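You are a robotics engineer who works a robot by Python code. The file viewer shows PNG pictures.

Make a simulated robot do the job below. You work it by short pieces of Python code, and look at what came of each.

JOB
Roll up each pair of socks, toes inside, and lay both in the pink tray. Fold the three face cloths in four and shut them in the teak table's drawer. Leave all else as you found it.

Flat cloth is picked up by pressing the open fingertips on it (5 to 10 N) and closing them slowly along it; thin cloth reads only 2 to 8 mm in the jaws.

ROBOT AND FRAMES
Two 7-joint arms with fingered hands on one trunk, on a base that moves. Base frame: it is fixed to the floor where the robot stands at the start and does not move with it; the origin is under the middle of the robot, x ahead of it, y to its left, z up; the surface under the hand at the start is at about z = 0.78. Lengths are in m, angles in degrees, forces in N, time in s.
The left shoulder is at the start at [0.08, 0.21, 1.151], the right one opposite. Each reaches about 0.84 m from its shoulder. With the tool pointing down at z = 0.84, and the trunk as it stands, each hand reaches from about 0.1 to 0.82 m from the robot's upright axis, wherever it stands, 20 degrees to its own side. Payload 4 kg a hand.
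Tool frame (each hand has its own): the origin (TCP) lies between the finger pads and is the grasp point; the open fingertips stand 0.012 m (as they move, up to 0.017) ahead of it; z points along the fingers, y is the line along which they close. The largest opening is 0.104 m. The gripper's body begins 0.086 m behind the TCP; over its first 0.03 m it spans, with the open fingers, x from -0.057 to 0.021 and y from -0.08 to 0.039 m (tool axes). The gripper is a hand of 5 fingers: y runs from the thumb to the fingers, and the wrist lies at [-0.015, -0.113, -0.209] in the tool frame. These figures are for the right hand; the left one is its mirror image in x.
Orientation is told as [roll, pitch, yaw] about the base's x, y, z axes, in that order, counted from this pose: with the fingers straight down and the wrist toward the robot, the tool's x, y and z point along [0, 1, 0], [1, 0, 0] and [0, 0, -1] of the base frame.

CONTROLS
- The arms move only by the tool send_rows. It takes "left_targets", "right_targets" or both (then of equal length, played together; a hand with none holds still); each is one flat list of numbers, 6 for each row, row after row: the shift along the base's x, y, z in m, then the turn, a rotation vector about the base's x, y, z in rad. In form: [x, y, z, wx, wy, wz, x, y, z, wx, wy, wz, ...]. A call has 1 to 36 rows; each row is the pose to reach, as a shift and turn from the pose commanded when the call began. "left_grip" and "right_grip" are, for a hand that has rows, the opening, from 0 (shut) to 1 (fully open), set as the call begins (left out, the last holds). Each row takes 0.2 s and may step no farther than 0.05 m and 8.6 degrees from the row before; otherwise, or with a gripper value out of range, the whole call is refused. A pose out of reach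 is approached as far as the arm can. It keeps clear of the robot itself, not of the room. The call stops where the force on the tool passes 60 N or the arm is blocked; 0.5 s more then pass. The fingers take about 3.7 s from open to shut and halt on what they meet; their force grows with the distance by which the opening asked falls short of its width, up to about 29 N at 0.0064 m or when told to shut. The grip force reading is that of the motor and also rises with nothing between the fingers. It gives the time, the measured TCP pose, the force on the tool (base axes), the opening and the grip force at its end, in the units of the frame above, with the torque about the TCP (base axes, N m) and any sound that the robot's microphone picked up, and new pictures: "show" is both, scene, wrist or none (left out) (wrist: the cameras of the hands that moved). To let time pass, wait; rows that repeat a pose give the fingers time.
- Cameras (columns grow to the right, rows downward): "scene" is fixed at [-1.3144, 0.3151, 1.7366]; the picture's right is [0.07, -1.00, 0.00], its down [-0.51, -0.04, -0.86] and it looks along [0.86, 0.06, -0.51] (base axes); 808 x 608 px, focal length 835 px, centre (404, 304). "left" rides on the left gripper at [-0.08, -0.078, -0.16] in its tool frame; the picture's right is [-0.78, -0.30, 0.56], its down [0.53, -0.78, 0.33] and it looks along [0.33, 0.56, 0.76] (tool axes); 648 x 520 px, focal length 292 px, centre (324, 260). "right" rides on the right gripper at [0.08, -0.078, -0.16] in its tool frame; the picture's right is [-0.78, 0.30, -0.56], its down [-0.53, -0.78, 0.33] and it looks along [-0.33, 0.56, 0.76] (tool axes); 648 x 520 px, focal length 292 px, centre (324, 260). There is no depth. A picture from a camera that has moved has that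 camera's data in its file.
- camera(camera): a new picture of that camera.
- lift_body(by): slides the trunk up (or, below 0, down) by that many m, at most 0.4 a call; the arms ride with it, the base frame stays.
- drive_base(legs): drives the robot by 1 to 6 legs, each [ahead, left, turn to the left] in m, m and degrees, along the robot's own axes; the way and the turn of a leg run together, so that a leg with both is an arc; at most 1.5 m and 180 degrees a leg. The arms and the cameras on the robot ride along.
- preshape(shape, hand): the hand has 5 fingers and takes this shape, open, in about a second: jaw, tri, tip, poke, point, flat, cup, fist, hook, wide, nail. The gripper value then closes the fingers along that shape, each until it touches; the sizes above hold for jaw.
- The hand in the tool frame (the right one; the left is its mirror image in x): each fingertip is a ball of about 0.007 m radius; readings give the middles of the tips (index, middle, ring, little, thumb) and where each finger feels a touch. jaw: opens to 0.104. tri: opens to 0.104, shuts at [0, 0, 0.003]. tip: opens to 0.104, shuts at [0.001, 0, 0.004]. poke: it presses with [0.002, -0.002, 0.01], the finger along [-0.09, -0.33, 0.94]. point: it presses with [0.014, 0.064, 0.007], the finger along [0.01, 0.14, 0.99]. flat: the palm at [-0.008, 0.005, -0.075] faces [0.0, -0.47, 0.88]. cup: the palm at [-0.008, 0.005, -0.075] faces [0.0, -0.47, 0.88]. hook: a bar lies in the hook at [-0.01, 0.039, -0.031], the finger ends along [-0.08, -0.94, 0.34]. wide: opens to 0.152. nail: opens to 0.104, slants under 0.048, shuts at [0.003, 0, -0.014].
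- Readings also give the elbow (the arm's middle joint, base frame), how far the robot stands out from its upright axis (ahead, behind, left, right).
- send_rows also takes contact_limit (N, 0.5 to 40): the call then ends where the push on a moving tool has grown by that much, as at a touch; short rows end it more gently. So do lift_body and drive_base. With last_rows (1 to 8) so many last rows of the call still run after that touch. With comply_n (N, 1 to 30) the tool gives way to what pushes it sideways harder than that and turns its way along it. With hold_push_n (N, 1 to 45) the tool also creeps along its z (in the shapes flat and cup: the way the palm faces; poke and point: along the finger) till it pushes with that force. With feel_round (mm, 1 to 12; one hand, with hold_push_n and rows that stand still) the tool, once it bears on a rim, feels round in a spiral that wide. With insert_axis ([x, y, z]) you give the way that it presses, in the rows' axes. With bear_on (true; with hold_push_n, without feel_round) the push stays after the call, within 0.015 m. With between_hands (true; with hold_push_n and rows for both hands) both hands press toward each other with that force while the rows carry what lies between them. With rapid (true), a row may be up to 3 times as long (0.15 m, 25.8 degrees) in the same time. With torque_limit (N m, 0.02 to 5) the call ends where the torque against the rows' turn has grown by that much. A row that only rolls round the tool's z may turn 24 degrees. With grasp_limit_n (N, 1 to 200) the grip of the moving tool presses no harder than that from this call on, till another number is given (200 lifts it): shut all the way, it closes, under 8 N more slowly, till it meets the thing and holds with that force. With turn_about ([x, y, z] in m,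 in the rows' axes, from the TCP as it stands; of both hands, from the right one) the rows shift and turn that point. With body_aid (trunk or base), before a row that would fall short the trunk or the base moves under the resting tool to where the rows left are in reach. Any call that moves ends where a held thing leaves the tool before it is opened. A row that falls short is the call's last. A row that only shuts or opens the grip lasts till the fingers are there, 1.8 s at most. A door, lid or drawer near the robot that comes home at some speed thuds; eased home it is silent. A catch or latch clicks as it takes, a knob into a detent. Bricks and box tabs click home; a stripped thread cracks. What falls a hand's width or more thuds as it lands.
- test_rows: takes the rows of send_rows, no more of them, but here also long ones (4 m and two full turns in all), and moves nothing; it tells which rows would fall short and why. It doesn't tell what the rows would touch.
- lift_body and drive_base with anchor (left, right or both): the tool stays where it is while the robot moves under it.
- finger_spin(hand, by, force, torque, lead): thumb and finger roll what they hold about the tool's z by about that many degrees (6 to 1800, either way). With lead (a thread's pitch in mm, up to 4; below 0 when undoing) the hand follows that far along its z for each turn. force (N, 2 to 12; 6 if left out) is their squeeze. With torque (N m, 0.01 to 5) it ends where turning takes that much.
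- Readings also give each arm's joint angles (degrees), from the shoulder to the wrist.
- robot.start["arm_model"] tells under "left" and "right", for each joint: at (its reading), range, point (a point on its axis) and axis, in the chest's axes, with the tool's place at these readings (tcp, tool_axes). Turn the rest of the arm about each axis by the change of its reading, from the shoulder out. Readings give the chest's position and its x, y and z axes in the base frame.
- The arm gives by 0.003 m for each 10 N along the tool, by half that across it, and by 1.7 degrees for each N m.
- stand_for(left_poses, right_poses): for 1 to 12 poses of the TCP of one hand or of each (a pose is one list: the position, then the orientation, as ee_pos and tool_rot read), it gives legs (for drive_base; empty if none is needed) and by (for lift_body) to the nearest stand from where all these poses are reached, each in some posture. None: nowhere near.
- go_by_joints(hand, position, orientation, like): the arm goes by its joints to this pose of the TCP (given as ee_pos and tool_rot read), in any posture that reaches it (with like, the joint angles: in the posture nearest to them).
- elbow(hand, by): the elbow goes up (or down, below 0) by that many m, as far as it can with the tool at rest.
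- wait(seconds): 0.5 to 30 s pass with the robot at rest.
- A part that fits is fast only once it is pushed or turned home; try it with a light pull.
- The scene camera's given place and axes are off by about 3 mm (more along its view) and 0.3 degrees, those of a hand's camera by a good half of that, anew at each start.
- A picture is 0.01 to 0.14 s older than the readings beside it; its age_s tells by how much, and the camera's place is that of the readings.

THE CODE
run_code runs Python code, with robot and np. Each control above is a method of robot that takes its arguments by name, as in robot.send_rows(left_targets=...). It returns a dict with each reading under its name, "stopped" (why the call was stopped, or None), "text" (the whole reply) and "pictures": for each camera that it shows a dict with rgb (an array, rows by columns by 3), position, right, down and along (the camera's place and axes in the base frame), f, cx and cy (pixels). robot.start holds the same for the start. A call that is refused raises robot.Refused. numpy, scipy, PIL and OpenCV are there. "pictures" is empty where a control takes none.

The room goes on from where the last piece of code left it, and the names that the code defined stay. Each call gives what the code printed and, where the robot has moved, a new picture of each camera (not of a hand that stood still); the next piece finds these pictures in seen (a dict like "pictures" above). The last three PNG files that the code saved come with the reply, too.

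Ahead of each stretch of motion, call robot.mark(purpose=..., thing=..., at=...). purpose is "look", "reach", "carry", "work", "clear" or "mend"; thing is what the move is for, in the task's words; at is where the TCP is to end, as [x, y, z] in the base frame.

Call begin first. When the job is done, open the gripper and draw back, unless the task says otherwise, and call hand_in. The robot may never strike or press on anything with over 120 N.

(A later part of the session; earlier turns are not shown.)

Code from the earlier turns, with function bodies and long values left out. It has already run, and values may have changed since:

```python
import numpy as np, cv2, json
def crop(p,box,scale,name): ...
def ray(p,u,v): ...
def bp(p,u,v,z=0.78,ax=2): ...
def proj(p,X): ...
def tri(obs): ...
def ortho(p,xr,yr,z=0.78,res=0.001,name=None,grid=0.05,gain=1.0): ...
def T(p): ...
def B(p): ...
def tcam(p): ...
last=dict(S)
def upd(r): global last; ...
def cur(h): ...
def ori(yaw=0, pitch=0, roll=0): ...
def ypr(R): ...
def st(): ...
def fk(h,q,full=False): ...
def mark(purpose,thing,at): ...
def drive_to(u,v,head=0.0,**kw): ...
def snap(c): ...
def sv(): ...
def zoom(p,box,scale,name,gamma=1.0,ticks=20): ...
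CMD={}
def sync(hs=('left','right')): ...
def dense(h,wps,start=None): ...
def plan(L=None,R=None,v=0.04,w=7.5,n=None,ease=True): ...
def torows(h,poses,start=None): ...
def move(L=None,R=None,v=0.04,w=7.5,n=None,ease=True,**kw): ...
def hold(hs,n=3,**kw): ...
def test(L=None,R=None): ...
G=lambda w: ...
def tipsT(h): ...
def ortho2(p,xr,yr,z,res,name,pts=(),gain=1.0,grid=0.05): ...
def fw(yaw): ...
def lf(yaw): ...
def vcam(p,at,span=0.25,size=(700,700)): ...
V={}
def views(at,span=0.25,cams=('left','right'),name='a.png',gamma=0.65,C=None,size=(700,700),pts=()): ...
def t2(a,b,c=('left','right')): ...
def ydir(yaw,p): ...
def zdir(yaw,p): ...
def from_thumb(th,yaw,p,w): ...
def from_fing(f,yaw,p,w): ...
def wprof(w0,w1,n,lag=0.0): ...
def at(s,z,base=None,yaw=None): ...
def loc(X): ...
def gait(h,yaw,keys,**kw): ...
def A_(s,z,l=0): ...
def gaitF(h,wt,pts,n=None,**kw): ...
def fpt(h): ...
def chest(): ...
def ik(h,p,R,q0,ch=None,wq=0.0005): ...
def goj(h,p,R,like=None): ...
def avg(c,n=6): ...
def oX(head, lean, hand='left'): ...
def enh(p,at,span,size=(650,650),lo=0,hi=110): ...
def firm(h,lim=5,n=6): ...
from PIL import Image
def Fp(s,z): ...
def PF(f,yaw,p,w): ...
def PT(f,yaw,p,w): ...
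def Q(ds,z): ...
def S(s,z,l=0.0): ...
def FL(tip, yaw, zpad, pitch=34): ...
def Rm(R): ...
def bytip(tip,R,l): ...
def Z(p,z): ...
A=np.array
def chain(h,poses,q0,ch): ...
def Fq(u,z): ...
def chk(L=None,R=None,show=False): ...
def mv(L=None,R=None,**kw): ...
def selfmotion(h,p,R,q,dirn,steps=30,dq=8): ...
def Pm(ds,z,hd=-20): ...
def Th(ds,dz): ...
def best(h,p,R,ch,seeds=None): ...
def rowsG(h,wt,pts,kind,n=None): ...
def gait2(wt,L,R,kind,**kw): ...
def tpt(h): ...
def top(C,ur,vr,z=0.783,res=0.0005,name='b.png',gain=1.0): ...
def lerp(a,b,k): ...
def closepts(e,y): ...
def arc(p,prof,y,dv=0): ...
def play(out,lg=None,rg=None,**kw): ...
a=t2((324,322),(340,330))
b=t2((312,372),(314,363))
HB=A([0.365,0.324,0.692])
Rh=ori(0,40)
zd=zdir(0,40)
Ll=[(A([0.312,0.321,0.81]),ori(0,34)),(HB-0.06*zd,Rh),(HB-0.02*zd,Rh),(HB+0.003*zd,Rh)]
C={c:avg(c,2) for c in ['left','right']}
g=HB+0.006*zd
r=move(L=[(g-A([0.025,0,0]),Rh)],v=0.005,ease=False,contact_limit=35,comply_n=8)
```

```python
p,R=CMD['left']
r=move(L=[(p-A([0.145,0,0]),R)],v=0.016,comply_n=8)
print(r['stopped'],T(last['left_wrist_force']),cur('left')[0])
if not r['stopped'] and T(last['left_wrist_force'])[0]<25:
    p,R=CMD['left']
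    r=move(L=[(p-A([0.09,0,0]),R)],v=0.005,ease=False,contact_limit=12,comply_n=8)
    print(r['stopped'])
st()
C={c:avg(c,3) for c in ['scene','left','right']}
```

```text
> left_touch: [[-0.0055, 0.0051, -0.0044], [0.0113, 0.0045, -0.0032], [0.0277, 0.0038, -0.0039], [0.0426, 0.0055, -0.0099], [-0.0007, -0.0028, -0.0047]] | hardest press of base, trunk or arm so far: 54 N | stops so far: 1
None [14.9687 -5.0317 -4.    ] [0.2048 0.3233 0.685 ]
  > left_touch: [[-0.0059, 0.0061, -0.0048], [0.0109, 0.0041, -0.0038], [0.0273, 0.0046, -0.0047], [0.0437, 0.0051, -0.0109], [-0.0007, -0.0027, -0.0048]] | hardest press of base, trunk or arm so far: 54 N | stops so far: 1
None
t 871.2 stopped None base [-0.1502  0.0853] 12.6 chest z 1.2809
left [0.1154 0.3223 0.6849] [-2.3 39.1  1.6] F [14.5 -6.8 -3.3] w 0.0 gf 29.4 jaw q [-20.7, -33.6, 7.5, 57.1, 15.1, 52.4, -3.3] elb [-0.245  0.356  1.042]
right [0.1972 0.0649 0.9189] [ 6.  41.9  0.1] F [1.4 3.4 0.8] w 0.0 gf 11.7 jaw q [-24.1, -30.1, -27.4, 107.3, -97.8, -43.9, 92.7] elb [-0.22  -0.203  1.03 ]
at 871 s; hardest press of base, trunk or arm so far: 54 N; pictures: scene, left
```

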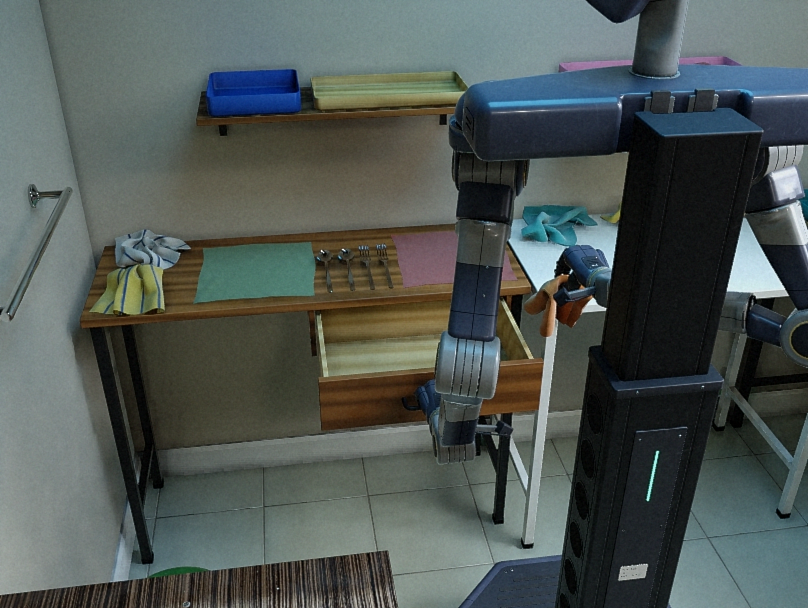

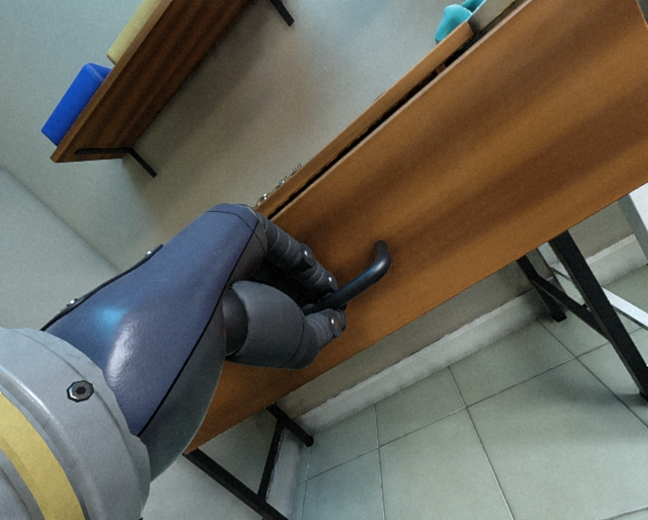

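```python
st()
C={c:avg(c,3) for c in ['scene','left','right']}
views(A([0.30,0.33,0.69]),0.65,cams=('scene','right'),name='b.png',C=C)
Image.fromarray(C['right']['rgb']).save('a.png')
```

```text
t 871.2 stopped None base [-0.1502  0.0853] 12.6 chest z 1.2809
left [0.1154 0.3223 0.6849] [-2.3 39.1  1.6] F [14.5 -6.8 -3.3] w 0.0 gf 29.4 jaw q [-20.7, -33.6, 7.5, 57.1, 15.1, 52.4, -3.3] elb [-0.245  0.356  1.042]
right [0.1972 0.0649 0.9189] [ 6.  41.9  0.1] F [1.4 3.4 0.8] w 0.0 gf 11.7 jaw q [-24.1, -30.1, -27.4, 107.3, -97.8, -43.9, 92.7] elb [-0.22  -0.203  1.03 ]
at 871 s; hardest press of base, trunk or arm so far: 54 N; pictures: b.png, a.png
```

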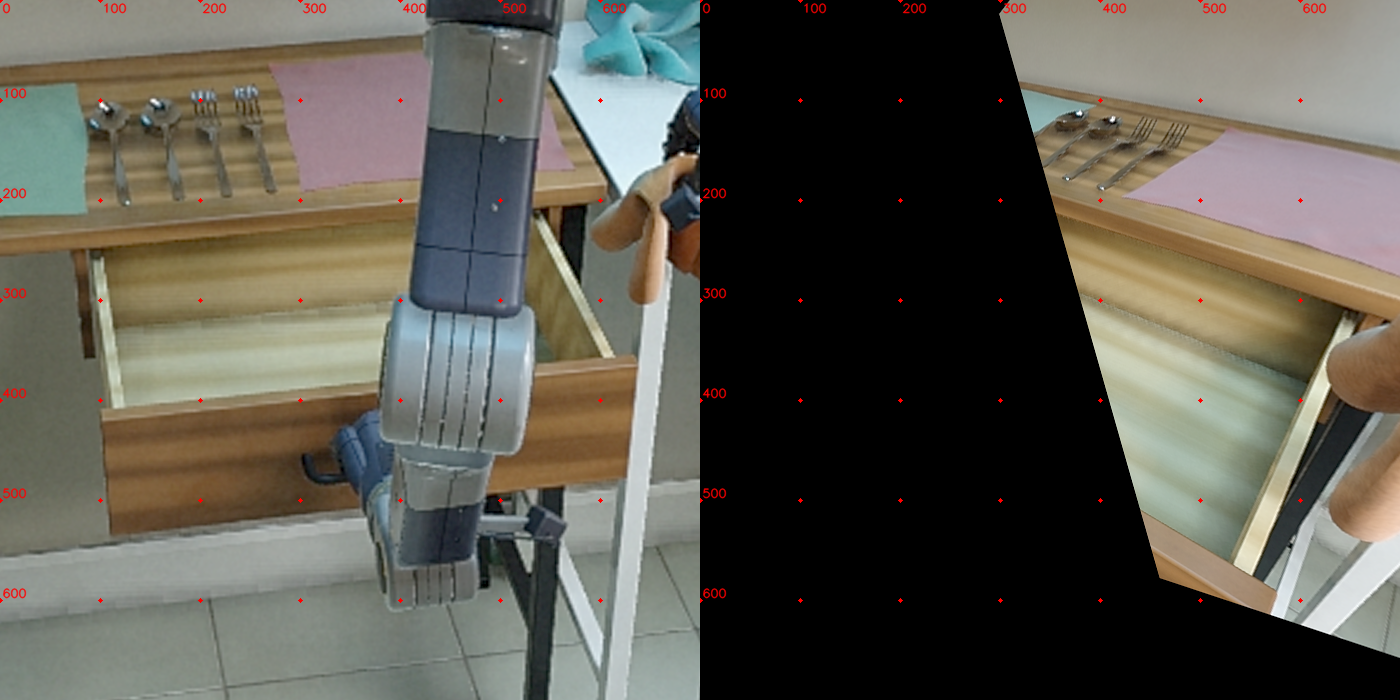

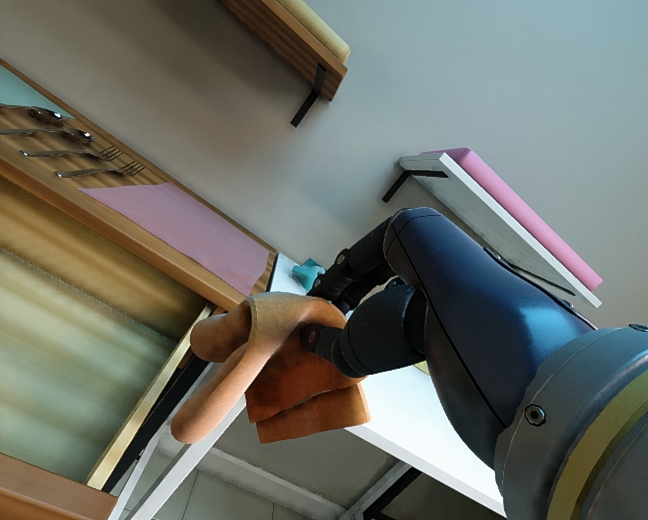

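```python
for z in (0.63,0.64,0.65,0.66):
    print(z,bp(V['scene'],115,329,z),bp(V['scene'],390,297,z),bp(V['right'],400,298,z),bp(V['right'],604,385,z))
for z in (0.73,0.74,0.75):
    print('side',z,bp(V['scene'],606,357,z),bp(V['scene'],537,216,z),bp(V['right'],531,562,z),bp(V['right'],646,314,z),'left',bp(V['scene'],123,406,z),bp(V['scene'],103,255,z))
print('front back edge',bp(V['right'],441,511,0.754),bp(V['right'],575,590,0.754),bp(V['scene'],102,409,0.754),bp(V['scene'],633,355,0.754))
```

```text
0.63 [0.4632 0.5398 0.63  ] [0.4749 0.2586 0.63  ] [0.4751 0.3806 0.63  ] [0.4675 0.1281 0.63  ]
0.64 [0.448  0.5402 0.64  ] [0.4596 0.2615 0.64  ] [0.4624 0.3734 0.64  ] [0.4551 0.1281 0.64  ]
0.65 [0.4329 0.5407 0.65  ] [0.4443 0.2645 0.65  ] [0.4498 0.3663 0.65  ] [0.4427 0.128  0.65  ]
0.66 [0.4177 0.5411 0.66  ] [0.429  0.2675 0.66  ] [0.4371 0.3591 0.66  ] [0.4302 0.128  0.66  ]
side 0.73 [0.1927 0.1176 0.73  ] [0.4433 0.1175 0.73  ] [0.1815 0.1217 0.73  ] [0.4566 0.1225 0.73  ] left [0.1908 0.5463 0.73  ] [0.4419 0.5462 0.73  ]
side 0.74 [0.1787 0.1223 0.74  ] [0.4268 0.1222 0.74  ] [0.1754 0.1218 0.74  ] [0.4397 0.1227 0.74  ] left [0.1768 0.5467 0.74  ] [0.4255 0.5467 0.74  ]
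side 0.75 [0.1647 0.127  0.75  ] [0.4103 0.1269 0.75  ] [0.1693 0.122  0.75  ] [0.4228 0.1228 0.75  ] left [0.1628 0.5472 0.75  ] [0.409  0.5471 0.75  ]
front back edge [0.1651 0.1702 0.754 ] [0.1662 0.1008 0.754 ] [0.1559 0.565  0.754 ] [0.1581 0.1049 0.754 ]
at 871 s; hardest press of base, trunk or arm so far: 54 N; pictures: none, as the robot has not moved
```

```python
sync();p,R=CMD['left'];zd=R[:,2]
mark('clear',"teak table's drawer",A([0.24,0.43,0.88]))
play({'left':[(p+A([0.001,0,0]),R)]*4},lg=G(0.028))
print(last['left_width'],T(last['left_wrist_force']))
pr,Rr_=CMD['right']
Ll=[(p-0.035*zd,R),(A([0.088,0.33,0.76]),ori(-3,32)),(A([0.11,0.36,0.83]),ori(-10,20)),(A([0.18,0.40,0.875]),ori(-20,8)),(A([0.24,0.43,0.88]),ori(-28,0))]
Rr=[(pr,Rr_),(pr+A([0.01,0.01,0]),Rr_),(A([0.24,0.12,0.915]),ori(6,41)),(A([0.29,0.175,0.89]),ori(6,39)),(A([0.32,0.196,0.85]),ori(6,36))]
mark('carry','orange face cloth',Rr[-1][0])
mv(L=Ll,R=Rr,v=0.025)
st()
C={c:avg(c,3) for c in ['scene','left','right']}
views(A([0.33,0.20,0.76]),0.4,cams=('left','right'),name='b.png',C=C)
```

```text
0.0271 [ 0.0665 -0.629  -0.9   ]
left hand would fall short: row 4 (row 4: joint 2 at its end (1 is at the shoulder); short by 0.068 m and 12.0 degrees; another posture of the arm reaches the last pose; with body_aid the robot looks for a place from which the rows are in reach)
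left fingertips at the last pose, as now bent (base frame): [[0.153, 0.462, 0.878], [0.158, 0.478, 0.878], [0.163, 0.494, 0.882], [0.169, 0.507, 0.894], [0.113, 0.479, 0.879]]
right fingertips at the last pose, as now bent (base frame): [[0.275, 0.269, 0.85], [0.281, 0.251, 0.85], [0.279, 0.234, 0.849], [0.277, 0.218, 0.862], [0.26, 0.257, 0.838]]
Traceback (most recent call last):
  File "code280", line 9, in <module>
    mv(L=Ll,R=Rr,v=0.025)
    ~~^^^^^^^^^^^^^^^^^^^
  File "code208", line 12, in mv
    chk(L,R);return move(L=L,R=R,**kw)
    ~~~^^^^^
  File "code208", line 10, in chk
    if not t.startswith('every row'): raise RuntimeError('rows fall short')
                                      ^^^^^^^^^^^^^^^^^^^^^^^^^^^^^^^^^^^^^
RuntimeError: rows fall short
at 873 s; hardest press of base, trunk or arm so far: 54 N; pictures: scene, left
```

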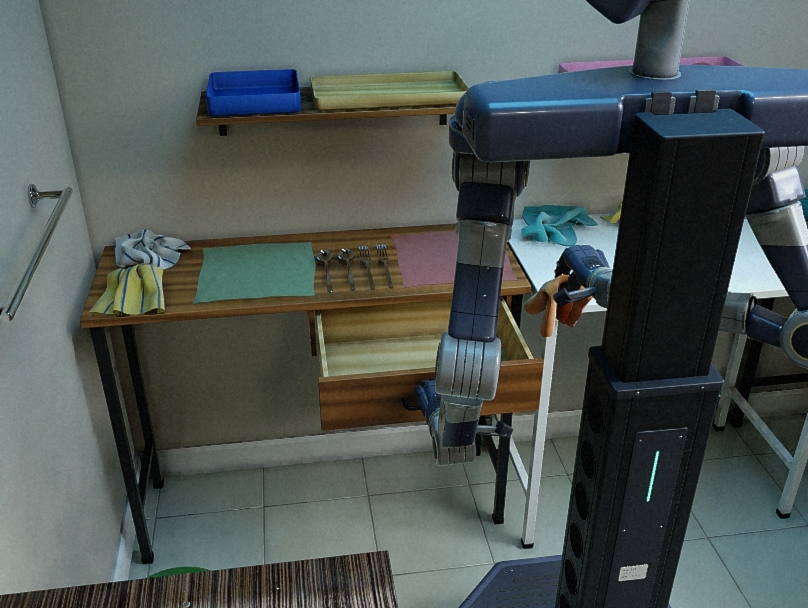

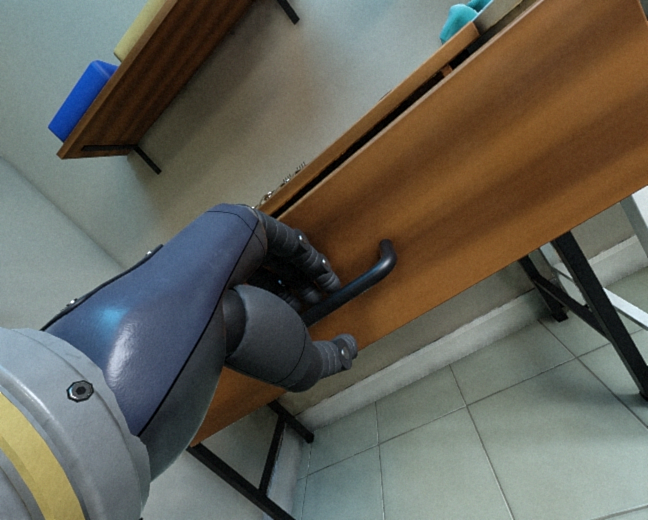

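```python
sync(['left']);p,R=CMD['left'];zd=R[:,2]
for Ll in ([(p-0.033*zd,R),(A([0.10,0.335,0.755]),ori(0,26)),(A([0.125,0.36,0.795]),ori(-2,14)),(A([0.20,0.40,0.815]),ori(-8,5)),(A([0.29,0.44,0.86]),ori(-22,0))],
           [(p-0.033*zd,R),(A([0.10,0.345,0.755]),ori(0,26)),(A([0.125,0.385,0.795]),ori(3,14)),(A([0.20,0.43,0.815]),ori(0,5)),(A([0.29,0.45,0.86]),ori(-15,0))]):
    try: chk(Ll,show=True);break
    except Exception as ex: print(ex)
q=A(last['left_joint angles'])
for pp,RR in Ll:
    q,e1,a1,pts=ik('left',pp,RR,q);print(q.round(0),round(e1,3),pts[3].round(2))
```

```text
every row is in reach
left fingertips at the last pose, as now bent (base frame): [[0.208, 0.483, 0.856], [0.211, 0.5, 0.856], [0.214, 0.516, 0.86], [0.219, 0.53, 0.872], [0.167, 0.496, 0.857]]
[-19. -41.   6.  65.  16.  51.  -4.] 0.0 [-0.27  0.36  1.07]
[-18. -50.  10.  91.  18.  21.  -5.] 0.0 [-0.31  0.36  1.1 ]
[-26. -52.  21. 107.  21.  -7.  -2.] 0.0 [-0.3   0.4   1.11]
[-58. -49.  48. 104.  37. -29.   0.] 0.0 [-0.21  0.49  1.1 ]
[-89. -59.  73.  90.  71. -40. -21.] 0.0 [-0.1   0.55  1.13]
at 873 s; hardest press of base, trunk or arm so far: 54 N; pictures: scene
```

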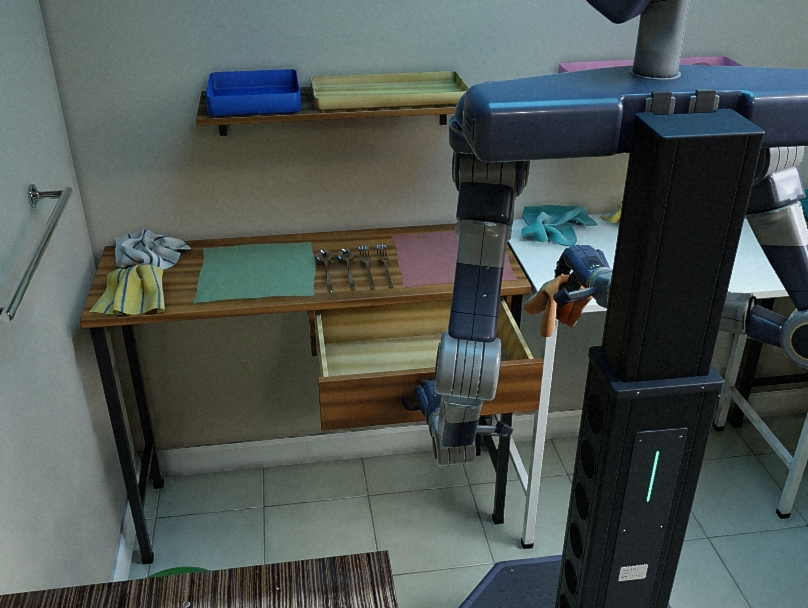

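```python
pr,Rr_=CMD['right']
Rr=[(pr,Rr_),(pr+A([0.005,0.003,0]),Rr_),(A([0.225,0.09,0.918]),ori(6,41)),(A([0.275,0.145,0.90]),ori(6,39)),(A([0.32,0.196,0.85]),ori(6,36))]
mark('carry','orange face cloth',Rr[-1][0])
mv(L=Ll,R=Rr,v=0.025)
st()
C={c:avg(c,3) for c in ['scene','left','right']}
views(A([0.33,0.20,0.76]),0.4,cams=('left','right'),name='b.png',C=C)
```

```text
t 877.8 stopped None base [-0.1502  0.0853] 12.6 chest z 1.2818
left [0.2895 0.4412 0.8595] [-22.    0.1   0. ] F [ 0.5 -0.5 -0.2] w 0.0271 gf 0.1 jaw q [-86.4, -52.9, 78.1, 90.9, 66.8, -46.2, -24.7] elb [-0.109  0.534  1.104]
right [0.3184 0.197  0.8502] [ 6.  36.2 -0.1] F [-0.9  3.7  0.6] w 0.0 gf 12.0 jaw q [-24.6, 13.6, -43.6, 69.6, -67.1, -58.4, 91.9] elb [-0.015 -0.115  0.987]
at 878 s; hardest press of base, trunk or arm so far: 54 N; pictures: scene, right, left, b.png
```

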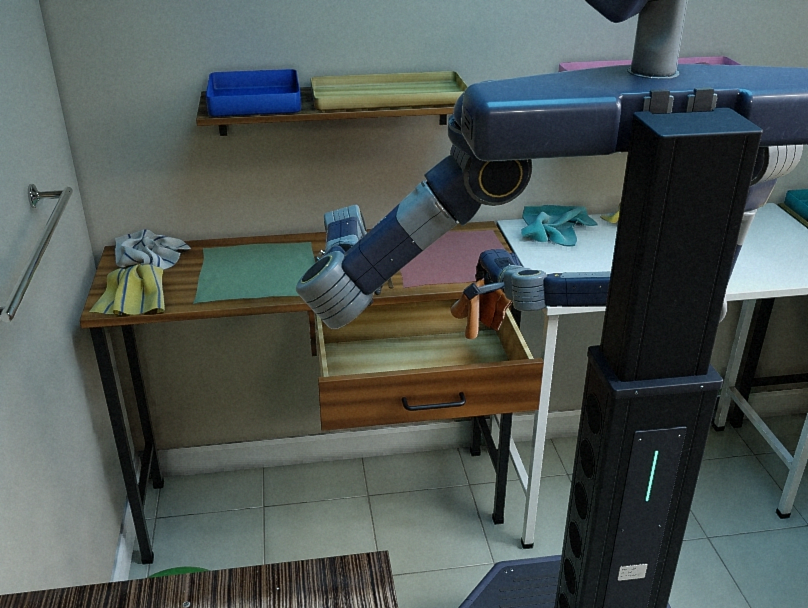

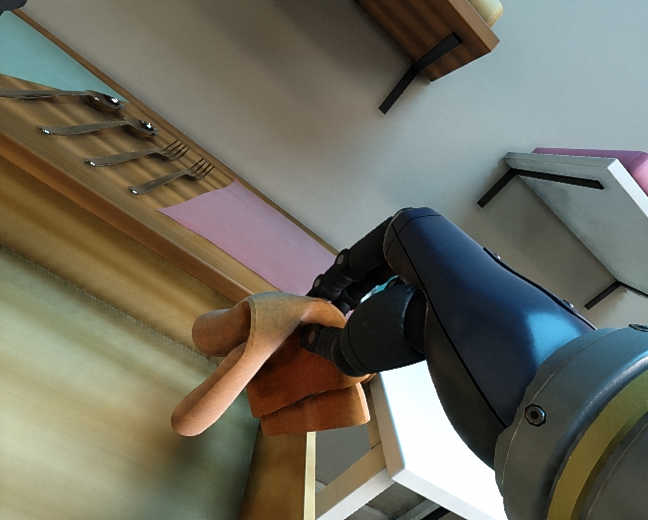

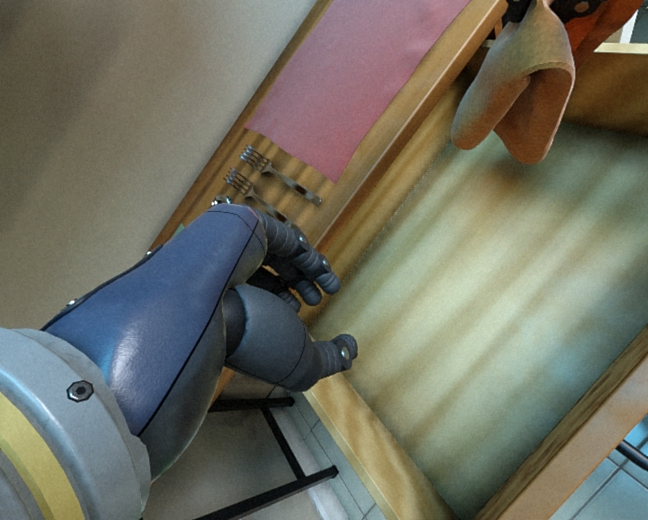

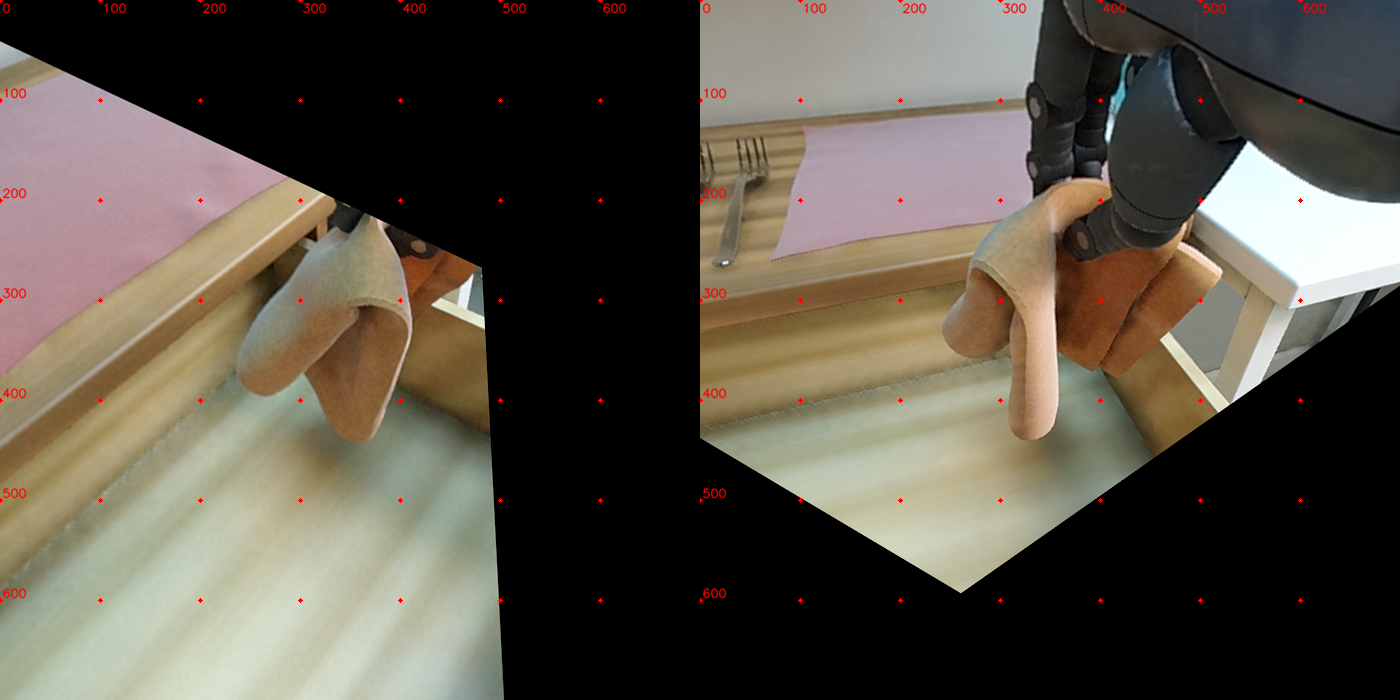

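```python
t2((352,436),(332,434));t2((255,388),(262,350));t2((358,304),(300,275))
for z in (0.635,0.64,0.645,0.65):
    print(z,bp(V['left'],0,577,z),bp(V['left'],235,375,z),bp(V['left'],490,437,z),'|',bp(V['right'],10,430,z),bp(V['right'],290,360,z),bp(V['right'],452,450,z))
views(A([0.33,0.17,0.78]),0.3,cams=('scene','right'),name='b.png',C=C)
```

```text
[0.3166 0.2164 0.7051] err 0.0002
[0.3633 0.246  0.7459] err 0.0011
[0.3038 0.2303 0.8331] err 0.0003
0.635 [0.4629 0.3936 0.635 ] [0.4579 0.183  0.635 ] [0.261  0.1165 0.635 ] | [0.4558 0.4534 0.635 ] [0.4621 0.2158 0.635 ] [0.3208 0.1177 0.635 ]
0.64 [0.4594 0.3937 0.64  ] [0.4544 0.1857 0.64  ] [0.26   0.1201 0.64  ] | [0.4508 0.4501 0.64  ] [0.457  0.2166 0.64  ] [0.318  0.1201 0.64  ]
0.645 [0.4558 0.3937 0.645 ] [0.4509 0.1885 0.645 ] [0.2591 0.1238 0.645 ] | [0.4457 0.4469 0.645 ] [0.4518 0.2173 0.645 ] [0.3152 0.1225 0.645 ]
0.65 [0.4522 0.3937 0.65  ] [0.4474 0.1913 0.65  ] [0.2581 0.1274 0.65  ] | [0.4407 0.4436 0.65  ] [0.4467 0.2181 0.65  ] [0.3124 0.1249 0.65  ]
at 878 s; hardest press of base, trunk or arm so far: 54 N; pictures: b.png
```

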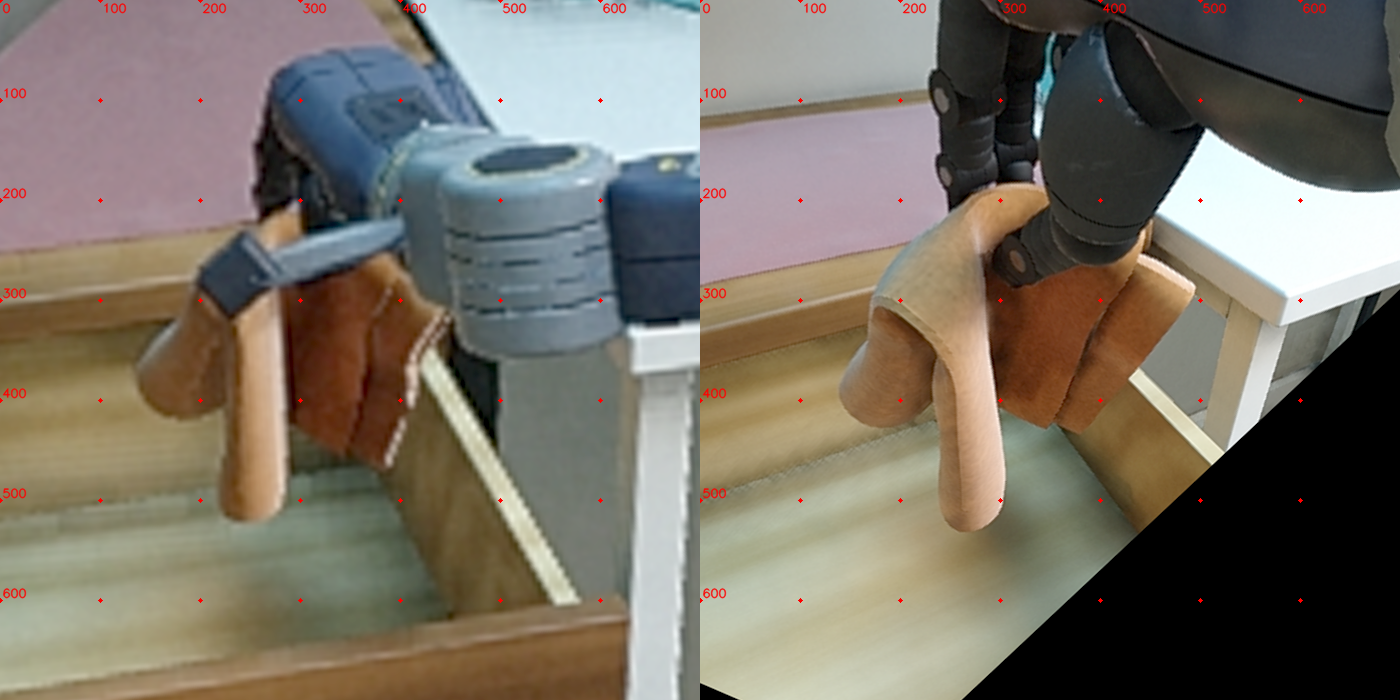

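```python
for a,b in [((250,515),(270,525)),((386,467),(372,431)),((346,456),(346,428)),((450,312),(495,287)),((175,412),(182,420))]: t2(a,b,('scene','right'))
```

```text
[0.3052 0.2212 0.72  ] err 0.0001
[0.3436 0.1499 0.709 ] err 0.0000
[0.3422 0.1673 0.7192] err 0.0014
[0.2814 0.1396 0.8256] err 0.0034
[0.3627 0.2406 0.741 ] err 0.0005
at 878 s; hardest press of base, trunk or arm so far: 54 N; pictures: none, as the robot has not moved
```

```python
VD=0.198
def layp(th,pt,v=None,y=5): return (A([0.385-0.113*np.sin(np.radians(th)),VD if v is None else v,0.663+0.108*np.cos(np.radians(th))]),ori(y,pt))
Rr=[(A([0.345,VD,0.812]),ori(5,38)),(A([0.378,VD,0.785]),ori(5,40)),layp(4,40),layp(20,38),layp(40,32),layp(52,26)]
chk(R=Rr+[layp(70,15),layp(90,4)])
mark('carry','orange face cloth',layp(90,4)[0])
mv(R=Rr,v=0.014)
st()
C={c:avg(c,3) for c in ['scene','left','right']}
views(A([0.33,0.20,0.68]),0.3,cams=('left','right'),name='b.png',C=C)
```

```text
t 881.9 stopped None base [-0.1502  0.0853] 12.6 chest z 1.2818
left [0.2896 0.4411 0.8594] [-22.    0.1   0. ] F [ 0.5 -0.5 -0.2] w 0.0271 gf 0.0 jaw q [-86.4, -52.9, 78.1, 90.9, 66.8, -46.2, -24.7] elb [-0.109  0.534  1.104]
right [0.2945 0.1982 0.7292] [ 5.  26.2 -0.2] F [1.4 2.8 1.3] w 0.0 gf 12.7 jaw q [-34.5, 19.0, -42.2, 46.4, -61.3, -55.6, 107.5] elb [ 0.004 -0.089  0.993]
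at 882 s; hardest press of base, trunk or arm so far: 54 N; pictures: scene, right, b.png
```

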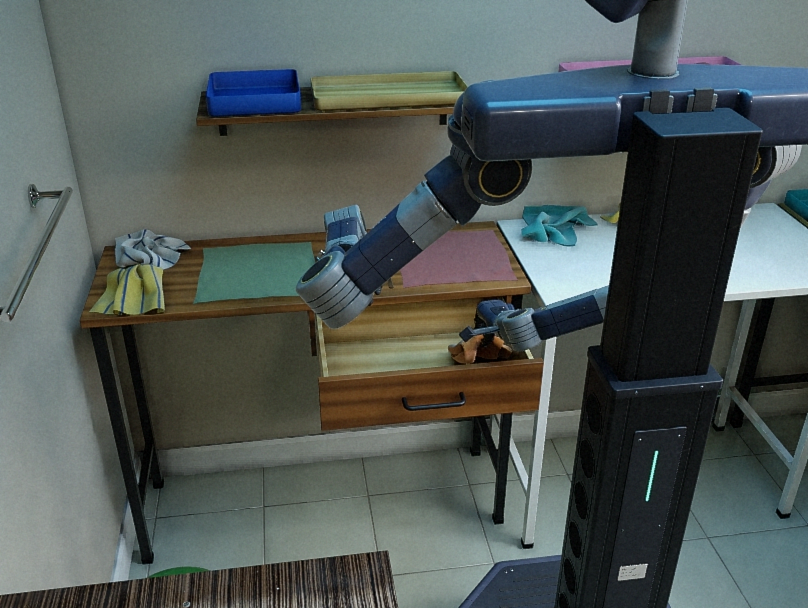

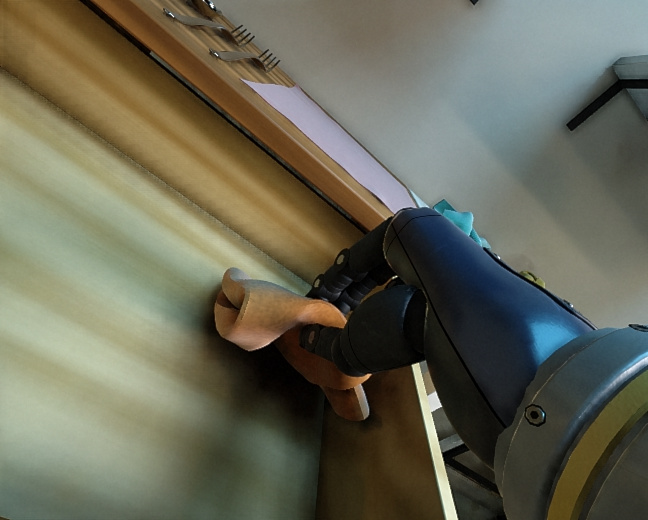

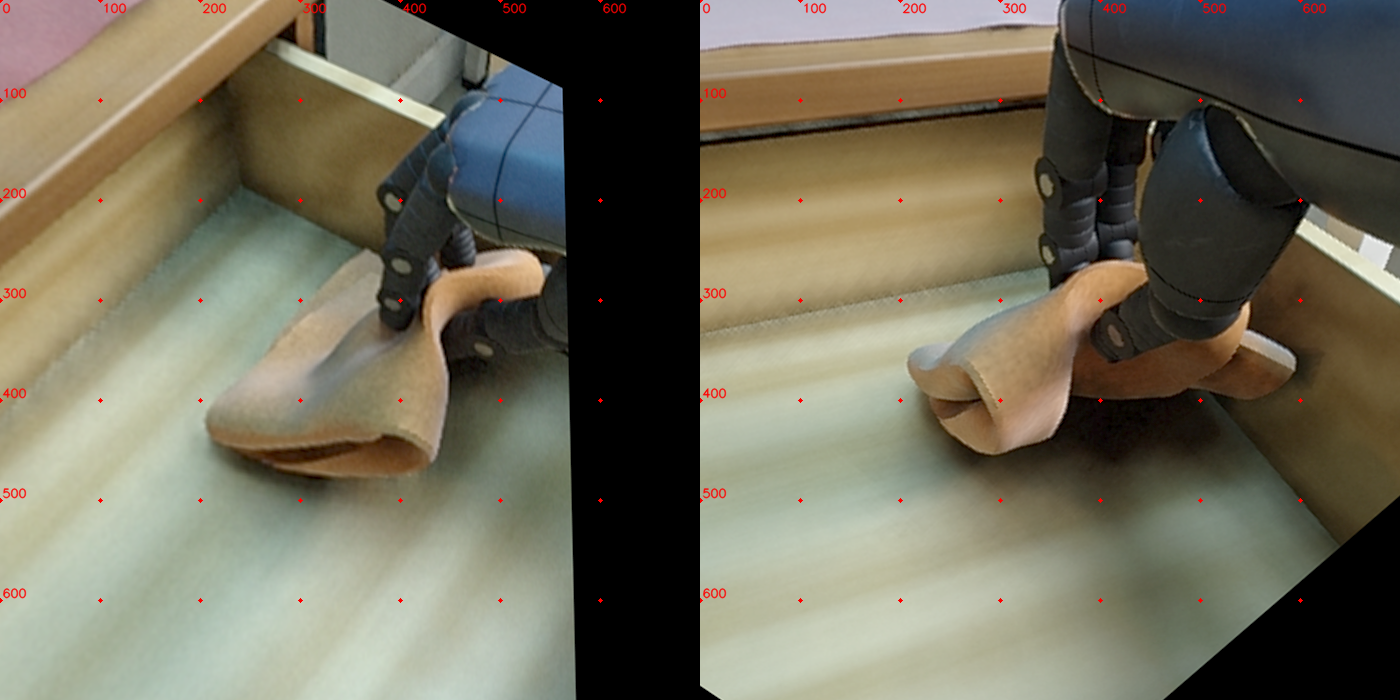

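```python
VD=0.201
Rr=[layp(68,16),(A([0.273,VD,0.68]),ori(5,8)),(A([0.270,VD,0.667]),ori(5,3))]
mv(R=Rr,v=0.012)
f=fpt('right');print(f,T(last['right_wrist_force']))
mark('clear','orange face cloth',f+A([-0.03,0,0.008]))
gaitF('right',0.048,[(Z(f,0.6635),-2,5),(Z(f,0.663),-7,5),(Z(f,0.663),-11,5)],grasp_limit_n=200)
st();print(tipsT('right'))
C={c:avg(c,3) for c in ['scene','left','right']}
views(A([0.30,0.20,0.655]),0.3,cams=('left','right'),name='b.png',C=C)
```

```text
[0.2777 0.2017 0.6634] [-0.6075  0.0312  4.6   ]
t 886.4 stopped None base [-0.1502  0.0853] 12.6 chest z 1.2818
left [0.2896 0.4411 0.8595] [-22.    0.1   0. ] F [ 0.5 -0.5 -0.2] w 0.0271 gf 0.0 jaw q [-86.4, -52.9, 78.1, 90.9, 66.8, -46.2, -24.7] elb [-0.109  0.534  1.104]
right [0.247  0.1999 0.6735] [  5.1 -10.7   0.1] F [-0.9  1.9  1.2] w 0.0468 gf 0.0 jaw q [-36.0, 26.4, -30.4, 42.1, -12.3, -52.2, 66.8] elb [ 0.029 -0.065  1.005]
[[0.2736 0.209  0.6639]
 [0.277  0.1913 0.6641]
 [0.2807 0.1755 0.6678]
 [0.2864 0.1609 0.6785]
 [0.2157 0.1971 0.6761]]
at 886 s; hardest press of base, trunk or arm so far: 54 N; pictures: scene, right, b.png
```

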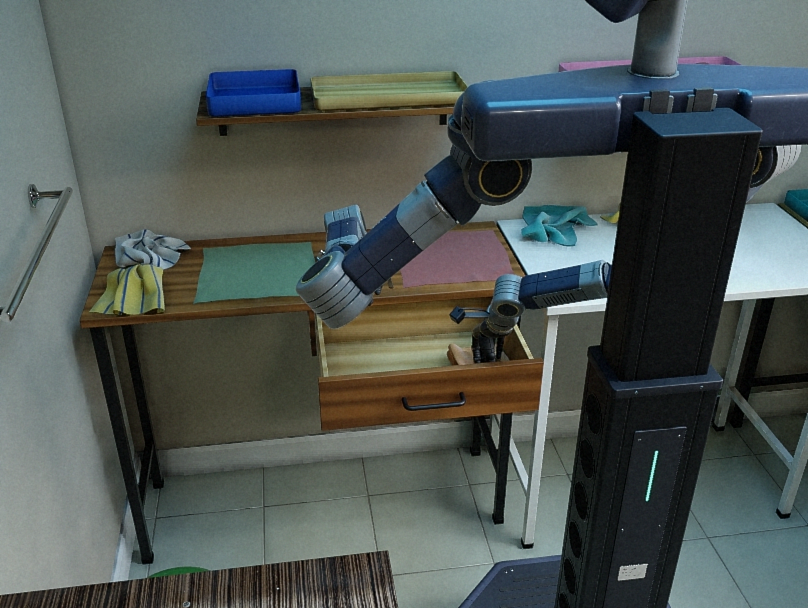

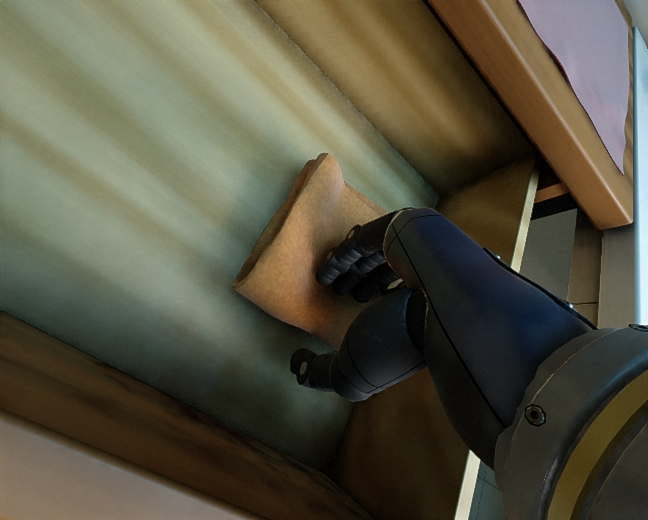

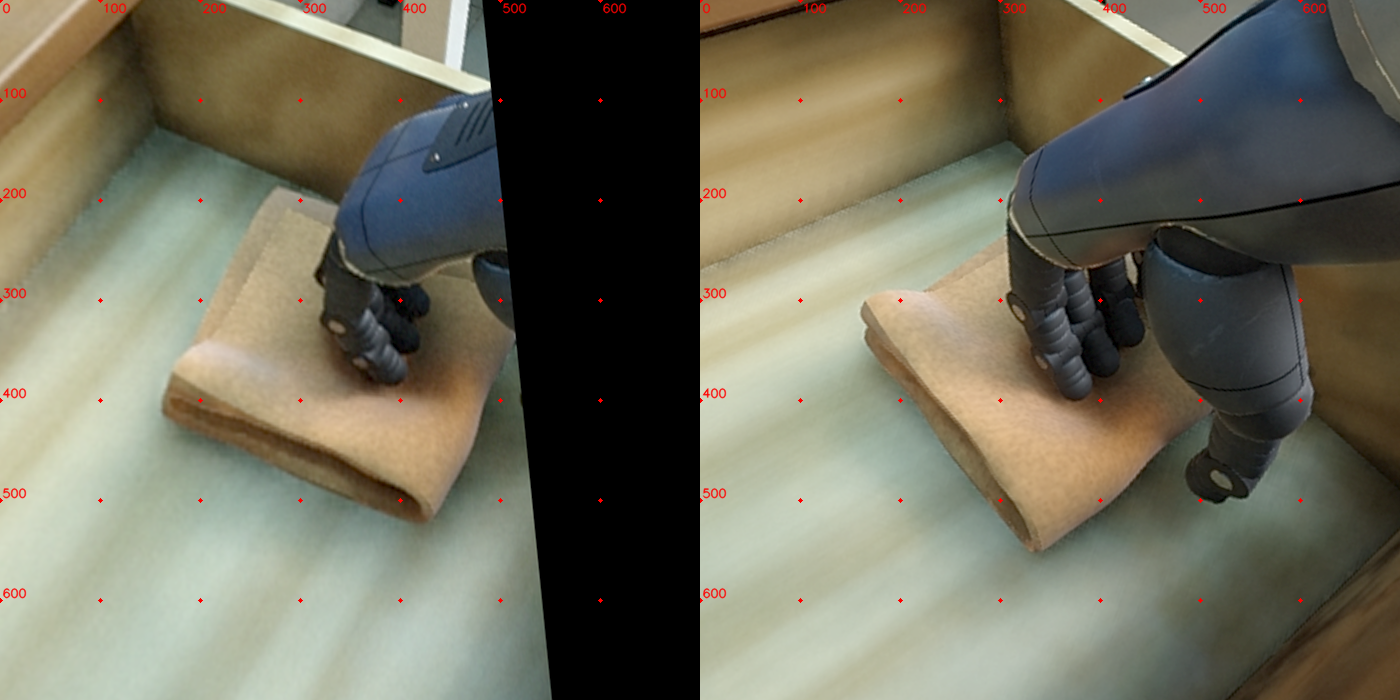

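```python
p,R=CMD['right'];pl,Rl=CMD['left']
Rr=[(p+A([0.002,0,0.04]),R),(A([0.262,0.195,0.78]),ori(7,-7)),(A([0.295,0.14,0.85]),ori(12,-2)),(A([0.35,-0.03,0.885]),ori(22,0))]
Ll=[(pl,Rl),(pl+A([0.003,-0.003,0.002]),Rl),(A([0.31,0.40,0.872]),ori(-22,0)),(A([0.35,0.27,0.885]),ori(-22,0))]
mark('clear','orange face cloth',Rr[-1][0])
mv(L=Ll[:3],R=Rr[:3],v=0.03,lg=G(0.06),rg=G(0.06)) if False else None
mv(L=Ll,R=Rr,v=0.03,lg=G(0.06),rg=G(0.06))
st()
C={c:avg(c,3) for c in ['scene','left','right']}
top({'left':C['left'],'scene':C['scene']},(0.15,0.48),(0.08,0.38),z=0.655)
```

```text
left hand would fall short: row 4 (row 4: joint 1 at its end (1 is at the shoulder); short by 0.043 m and 0.0 degrees; another posture of the arm reaches the last pose; with body_aid the robot looks for a place from which the rows are in reach)
left fingertips at the last pose, as now bent (base frame): [[0.303, 0.33, 0.881], [0.306, 0.347, 0.881], [0.309, 0.362, 0.885], [0.314, 0.377, 0.897], [0.262, 0.343, 0.882]]
right fingertips at the last pose, as now bent (base frame): [[0.368, 0.067, 0.881], [0.378, 0.054, 0.881], [0.389, 0.042, 0.885], [0.399, 0.031, 0.897], [0.321, 0.028, 0.882]]
Traceback (most recent call last):
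  File "code287", line 6, in <module>
    mv(L=Ll,R=Rr,v=0.03,lg=G(0.06),rg=G(0.06))
    ~~^^^^^^^^^^^^^^^^^^^^^^^^^^^^^^^^^^^^^^^^
  File "code208", line 12, in mv
    chk(L,R);return move(L=L,R=R,**kw)
    ~~~^^^^^
  File "code208", line 10, in chk
    if not t.startswith('every row'): raise RuntimeError('rows fall short')
                                      ^^^^^^^^^^^^^^^^^^^^^^^^^^^^^^^^^^^^^
RuntimeError: rows fall short
at 886 s; hardest press of base, trunk or arm so far: 54 N; pictures: scene
```

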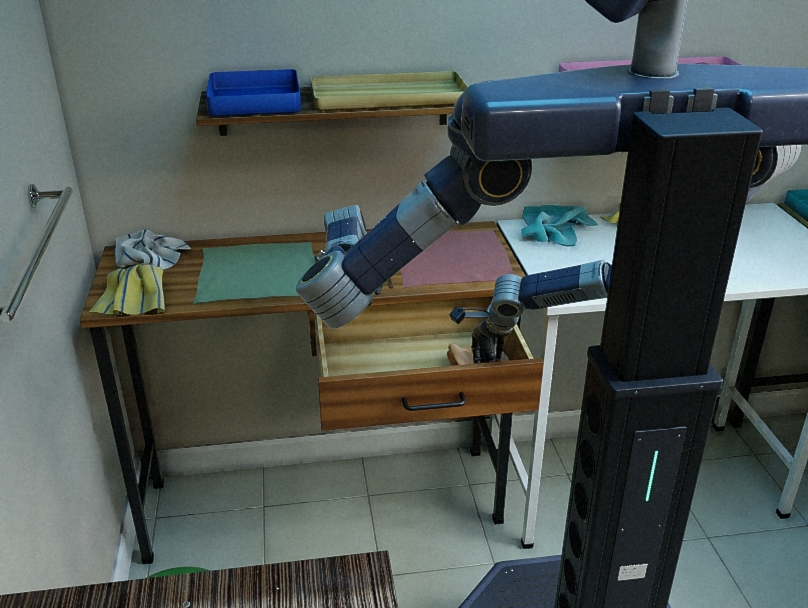

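```python
mv(R=Rr,v=0.03,rg=G(0.06))
C={c:avg(c,3) for c in ['scene','left']}
top({'left':C['left'],'scene':C['scene']},(0.15,0.48),(0.08,0.38),z=0.655)
tl=A([0.36,0.27,0.885])
for s in ([-20,-10,20,100,0,-60,-20],[-30,0,30,90,20,-70,-40],[-10,0,10,100,0,-60,-20]):
    q,e1,a1,pts=ik('left',tl,ori(-22,0),s,wq=0.002);print(q.round(0),round(e1,4),pts[3].round(2))
st()
```

```text
[-13.  15.  22.  93.  14. -75. -32.] 0.0003 [-0.02  0.27  0.99]
[-22.  16.  33.  93.  12. -76. -35.] 0.0002 [-0.01  0.26  0.99]
[ -5.  14.  13.  93.  15. -75. -30.] 0.0003 [-0.02  0.28  0.99]
t 890.3 stopped None base [-0.1503  0.0854] 12.6 chest z 1.2818
left [0.2896 0.4411 0.8594] [-22.    0.1   0. ] F [ 0.5 -0.5 -0.2] w 0.0271 gf 0.1 jaw q [-86.4, -52.9, 78.1, 90.8, 67.0, -46.2, -24.8] elb [-0.109  0.534  1.104]
right [ 0.3488 -0.0293  0.8849] [21.8  0.2  0.1] F [-0.5  2.3  0.4] w 0.0598 gf 0.1 jaw q [5.4, 12.0, -14.2, 96.0, 10.9, -71.1, -12.2] elb [-0.03  -0.135  0.984]
at 890 s; hardest press of base, trunk or arm so far: 54 N; pictures: scene, right, b.png
```

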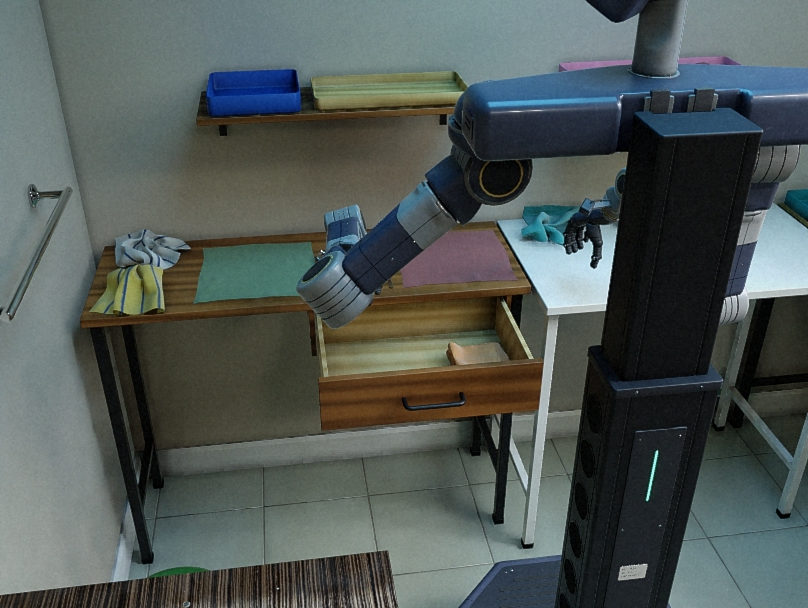

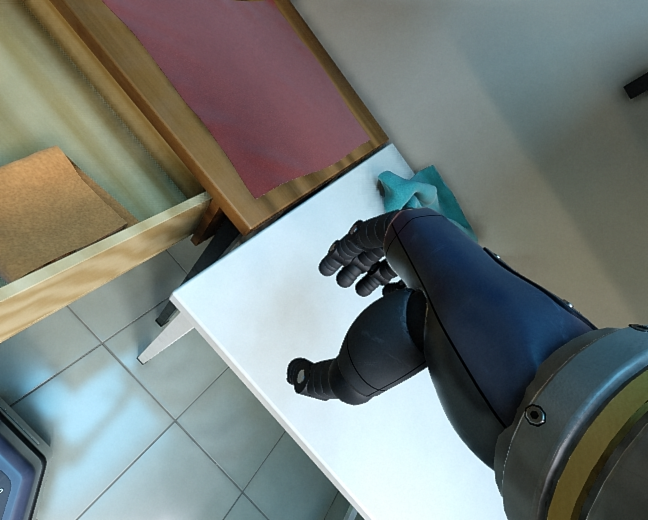

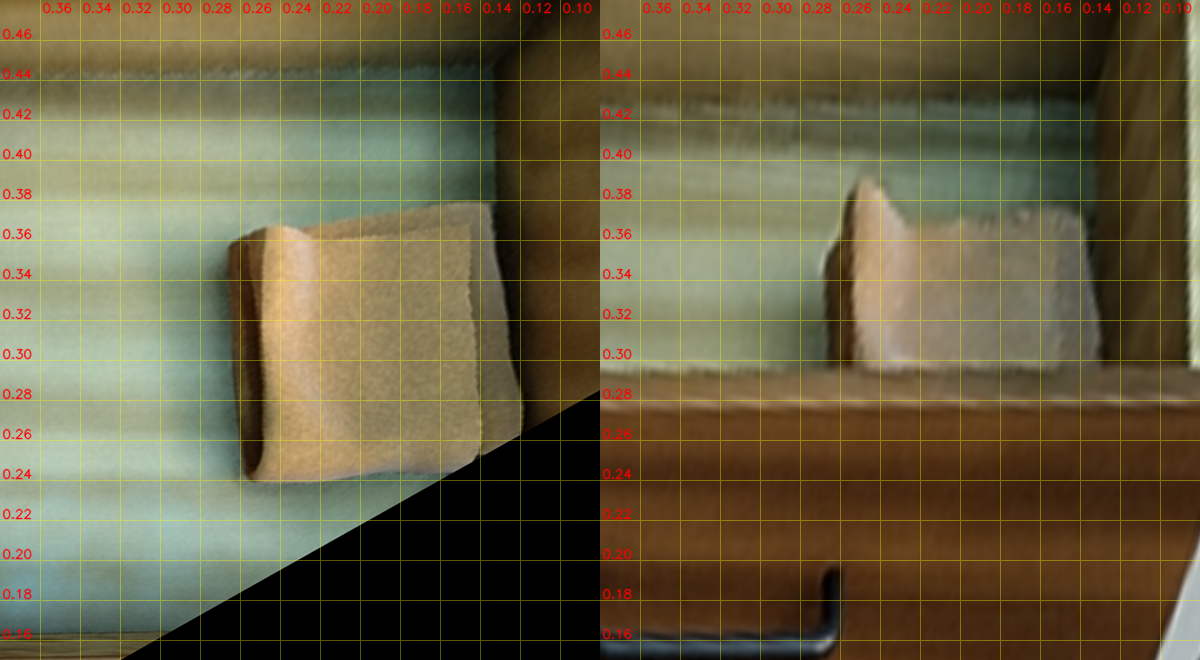

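```python
q1=A([-22,16,33,93,12,-76,-35.]);q0=A(last['left_joint angles']);c,Rc=chest()
P=[c+Rc@fk('left',q0+(q1-q0)*k)[0] for k in np.linspace(0,1,9)];print(np.round(P,3))
assert min(p[2] for p in P)>0.83
mark('reach','teal face cloth',A([0.49,0.03,0.885]))
goj('left',tl,ori(-22,0),like=q1)
r=drive_to(-0.02,-0.15);sync();print(r['stopped'])
st()
C={c:avg(c,4) for c in ['scene','left','right']}
views(A([0.68,-0.08,0.79]),0.36,cams=('left','right'),name='b.png',C=C)
```

```text
[[0.289 0.44  0.86 ]
 [0.241 0.415 0.81 ]
 [0.209 0.377 0.777]
 [0.197 0.333 0.76 ]
 [0.204 0.291 0.759]
 [0.229 0.259 0.772]
 [0.267 0.243 0.798]
 [0.312 0.244 0.835]
 [0.358 0.266 0.882]]
Traceback (most recent call last):
  File "code289", line 3, in <module>
    assert min(p[2] for p in P)>0.83
           ^^^^^^^^^^^^^^^^^^^^^^^^^
AssertionError
at 890 s; hardest press of base, trunk or arm so far: 54 N; pictures: none, as the robot has not moved
```

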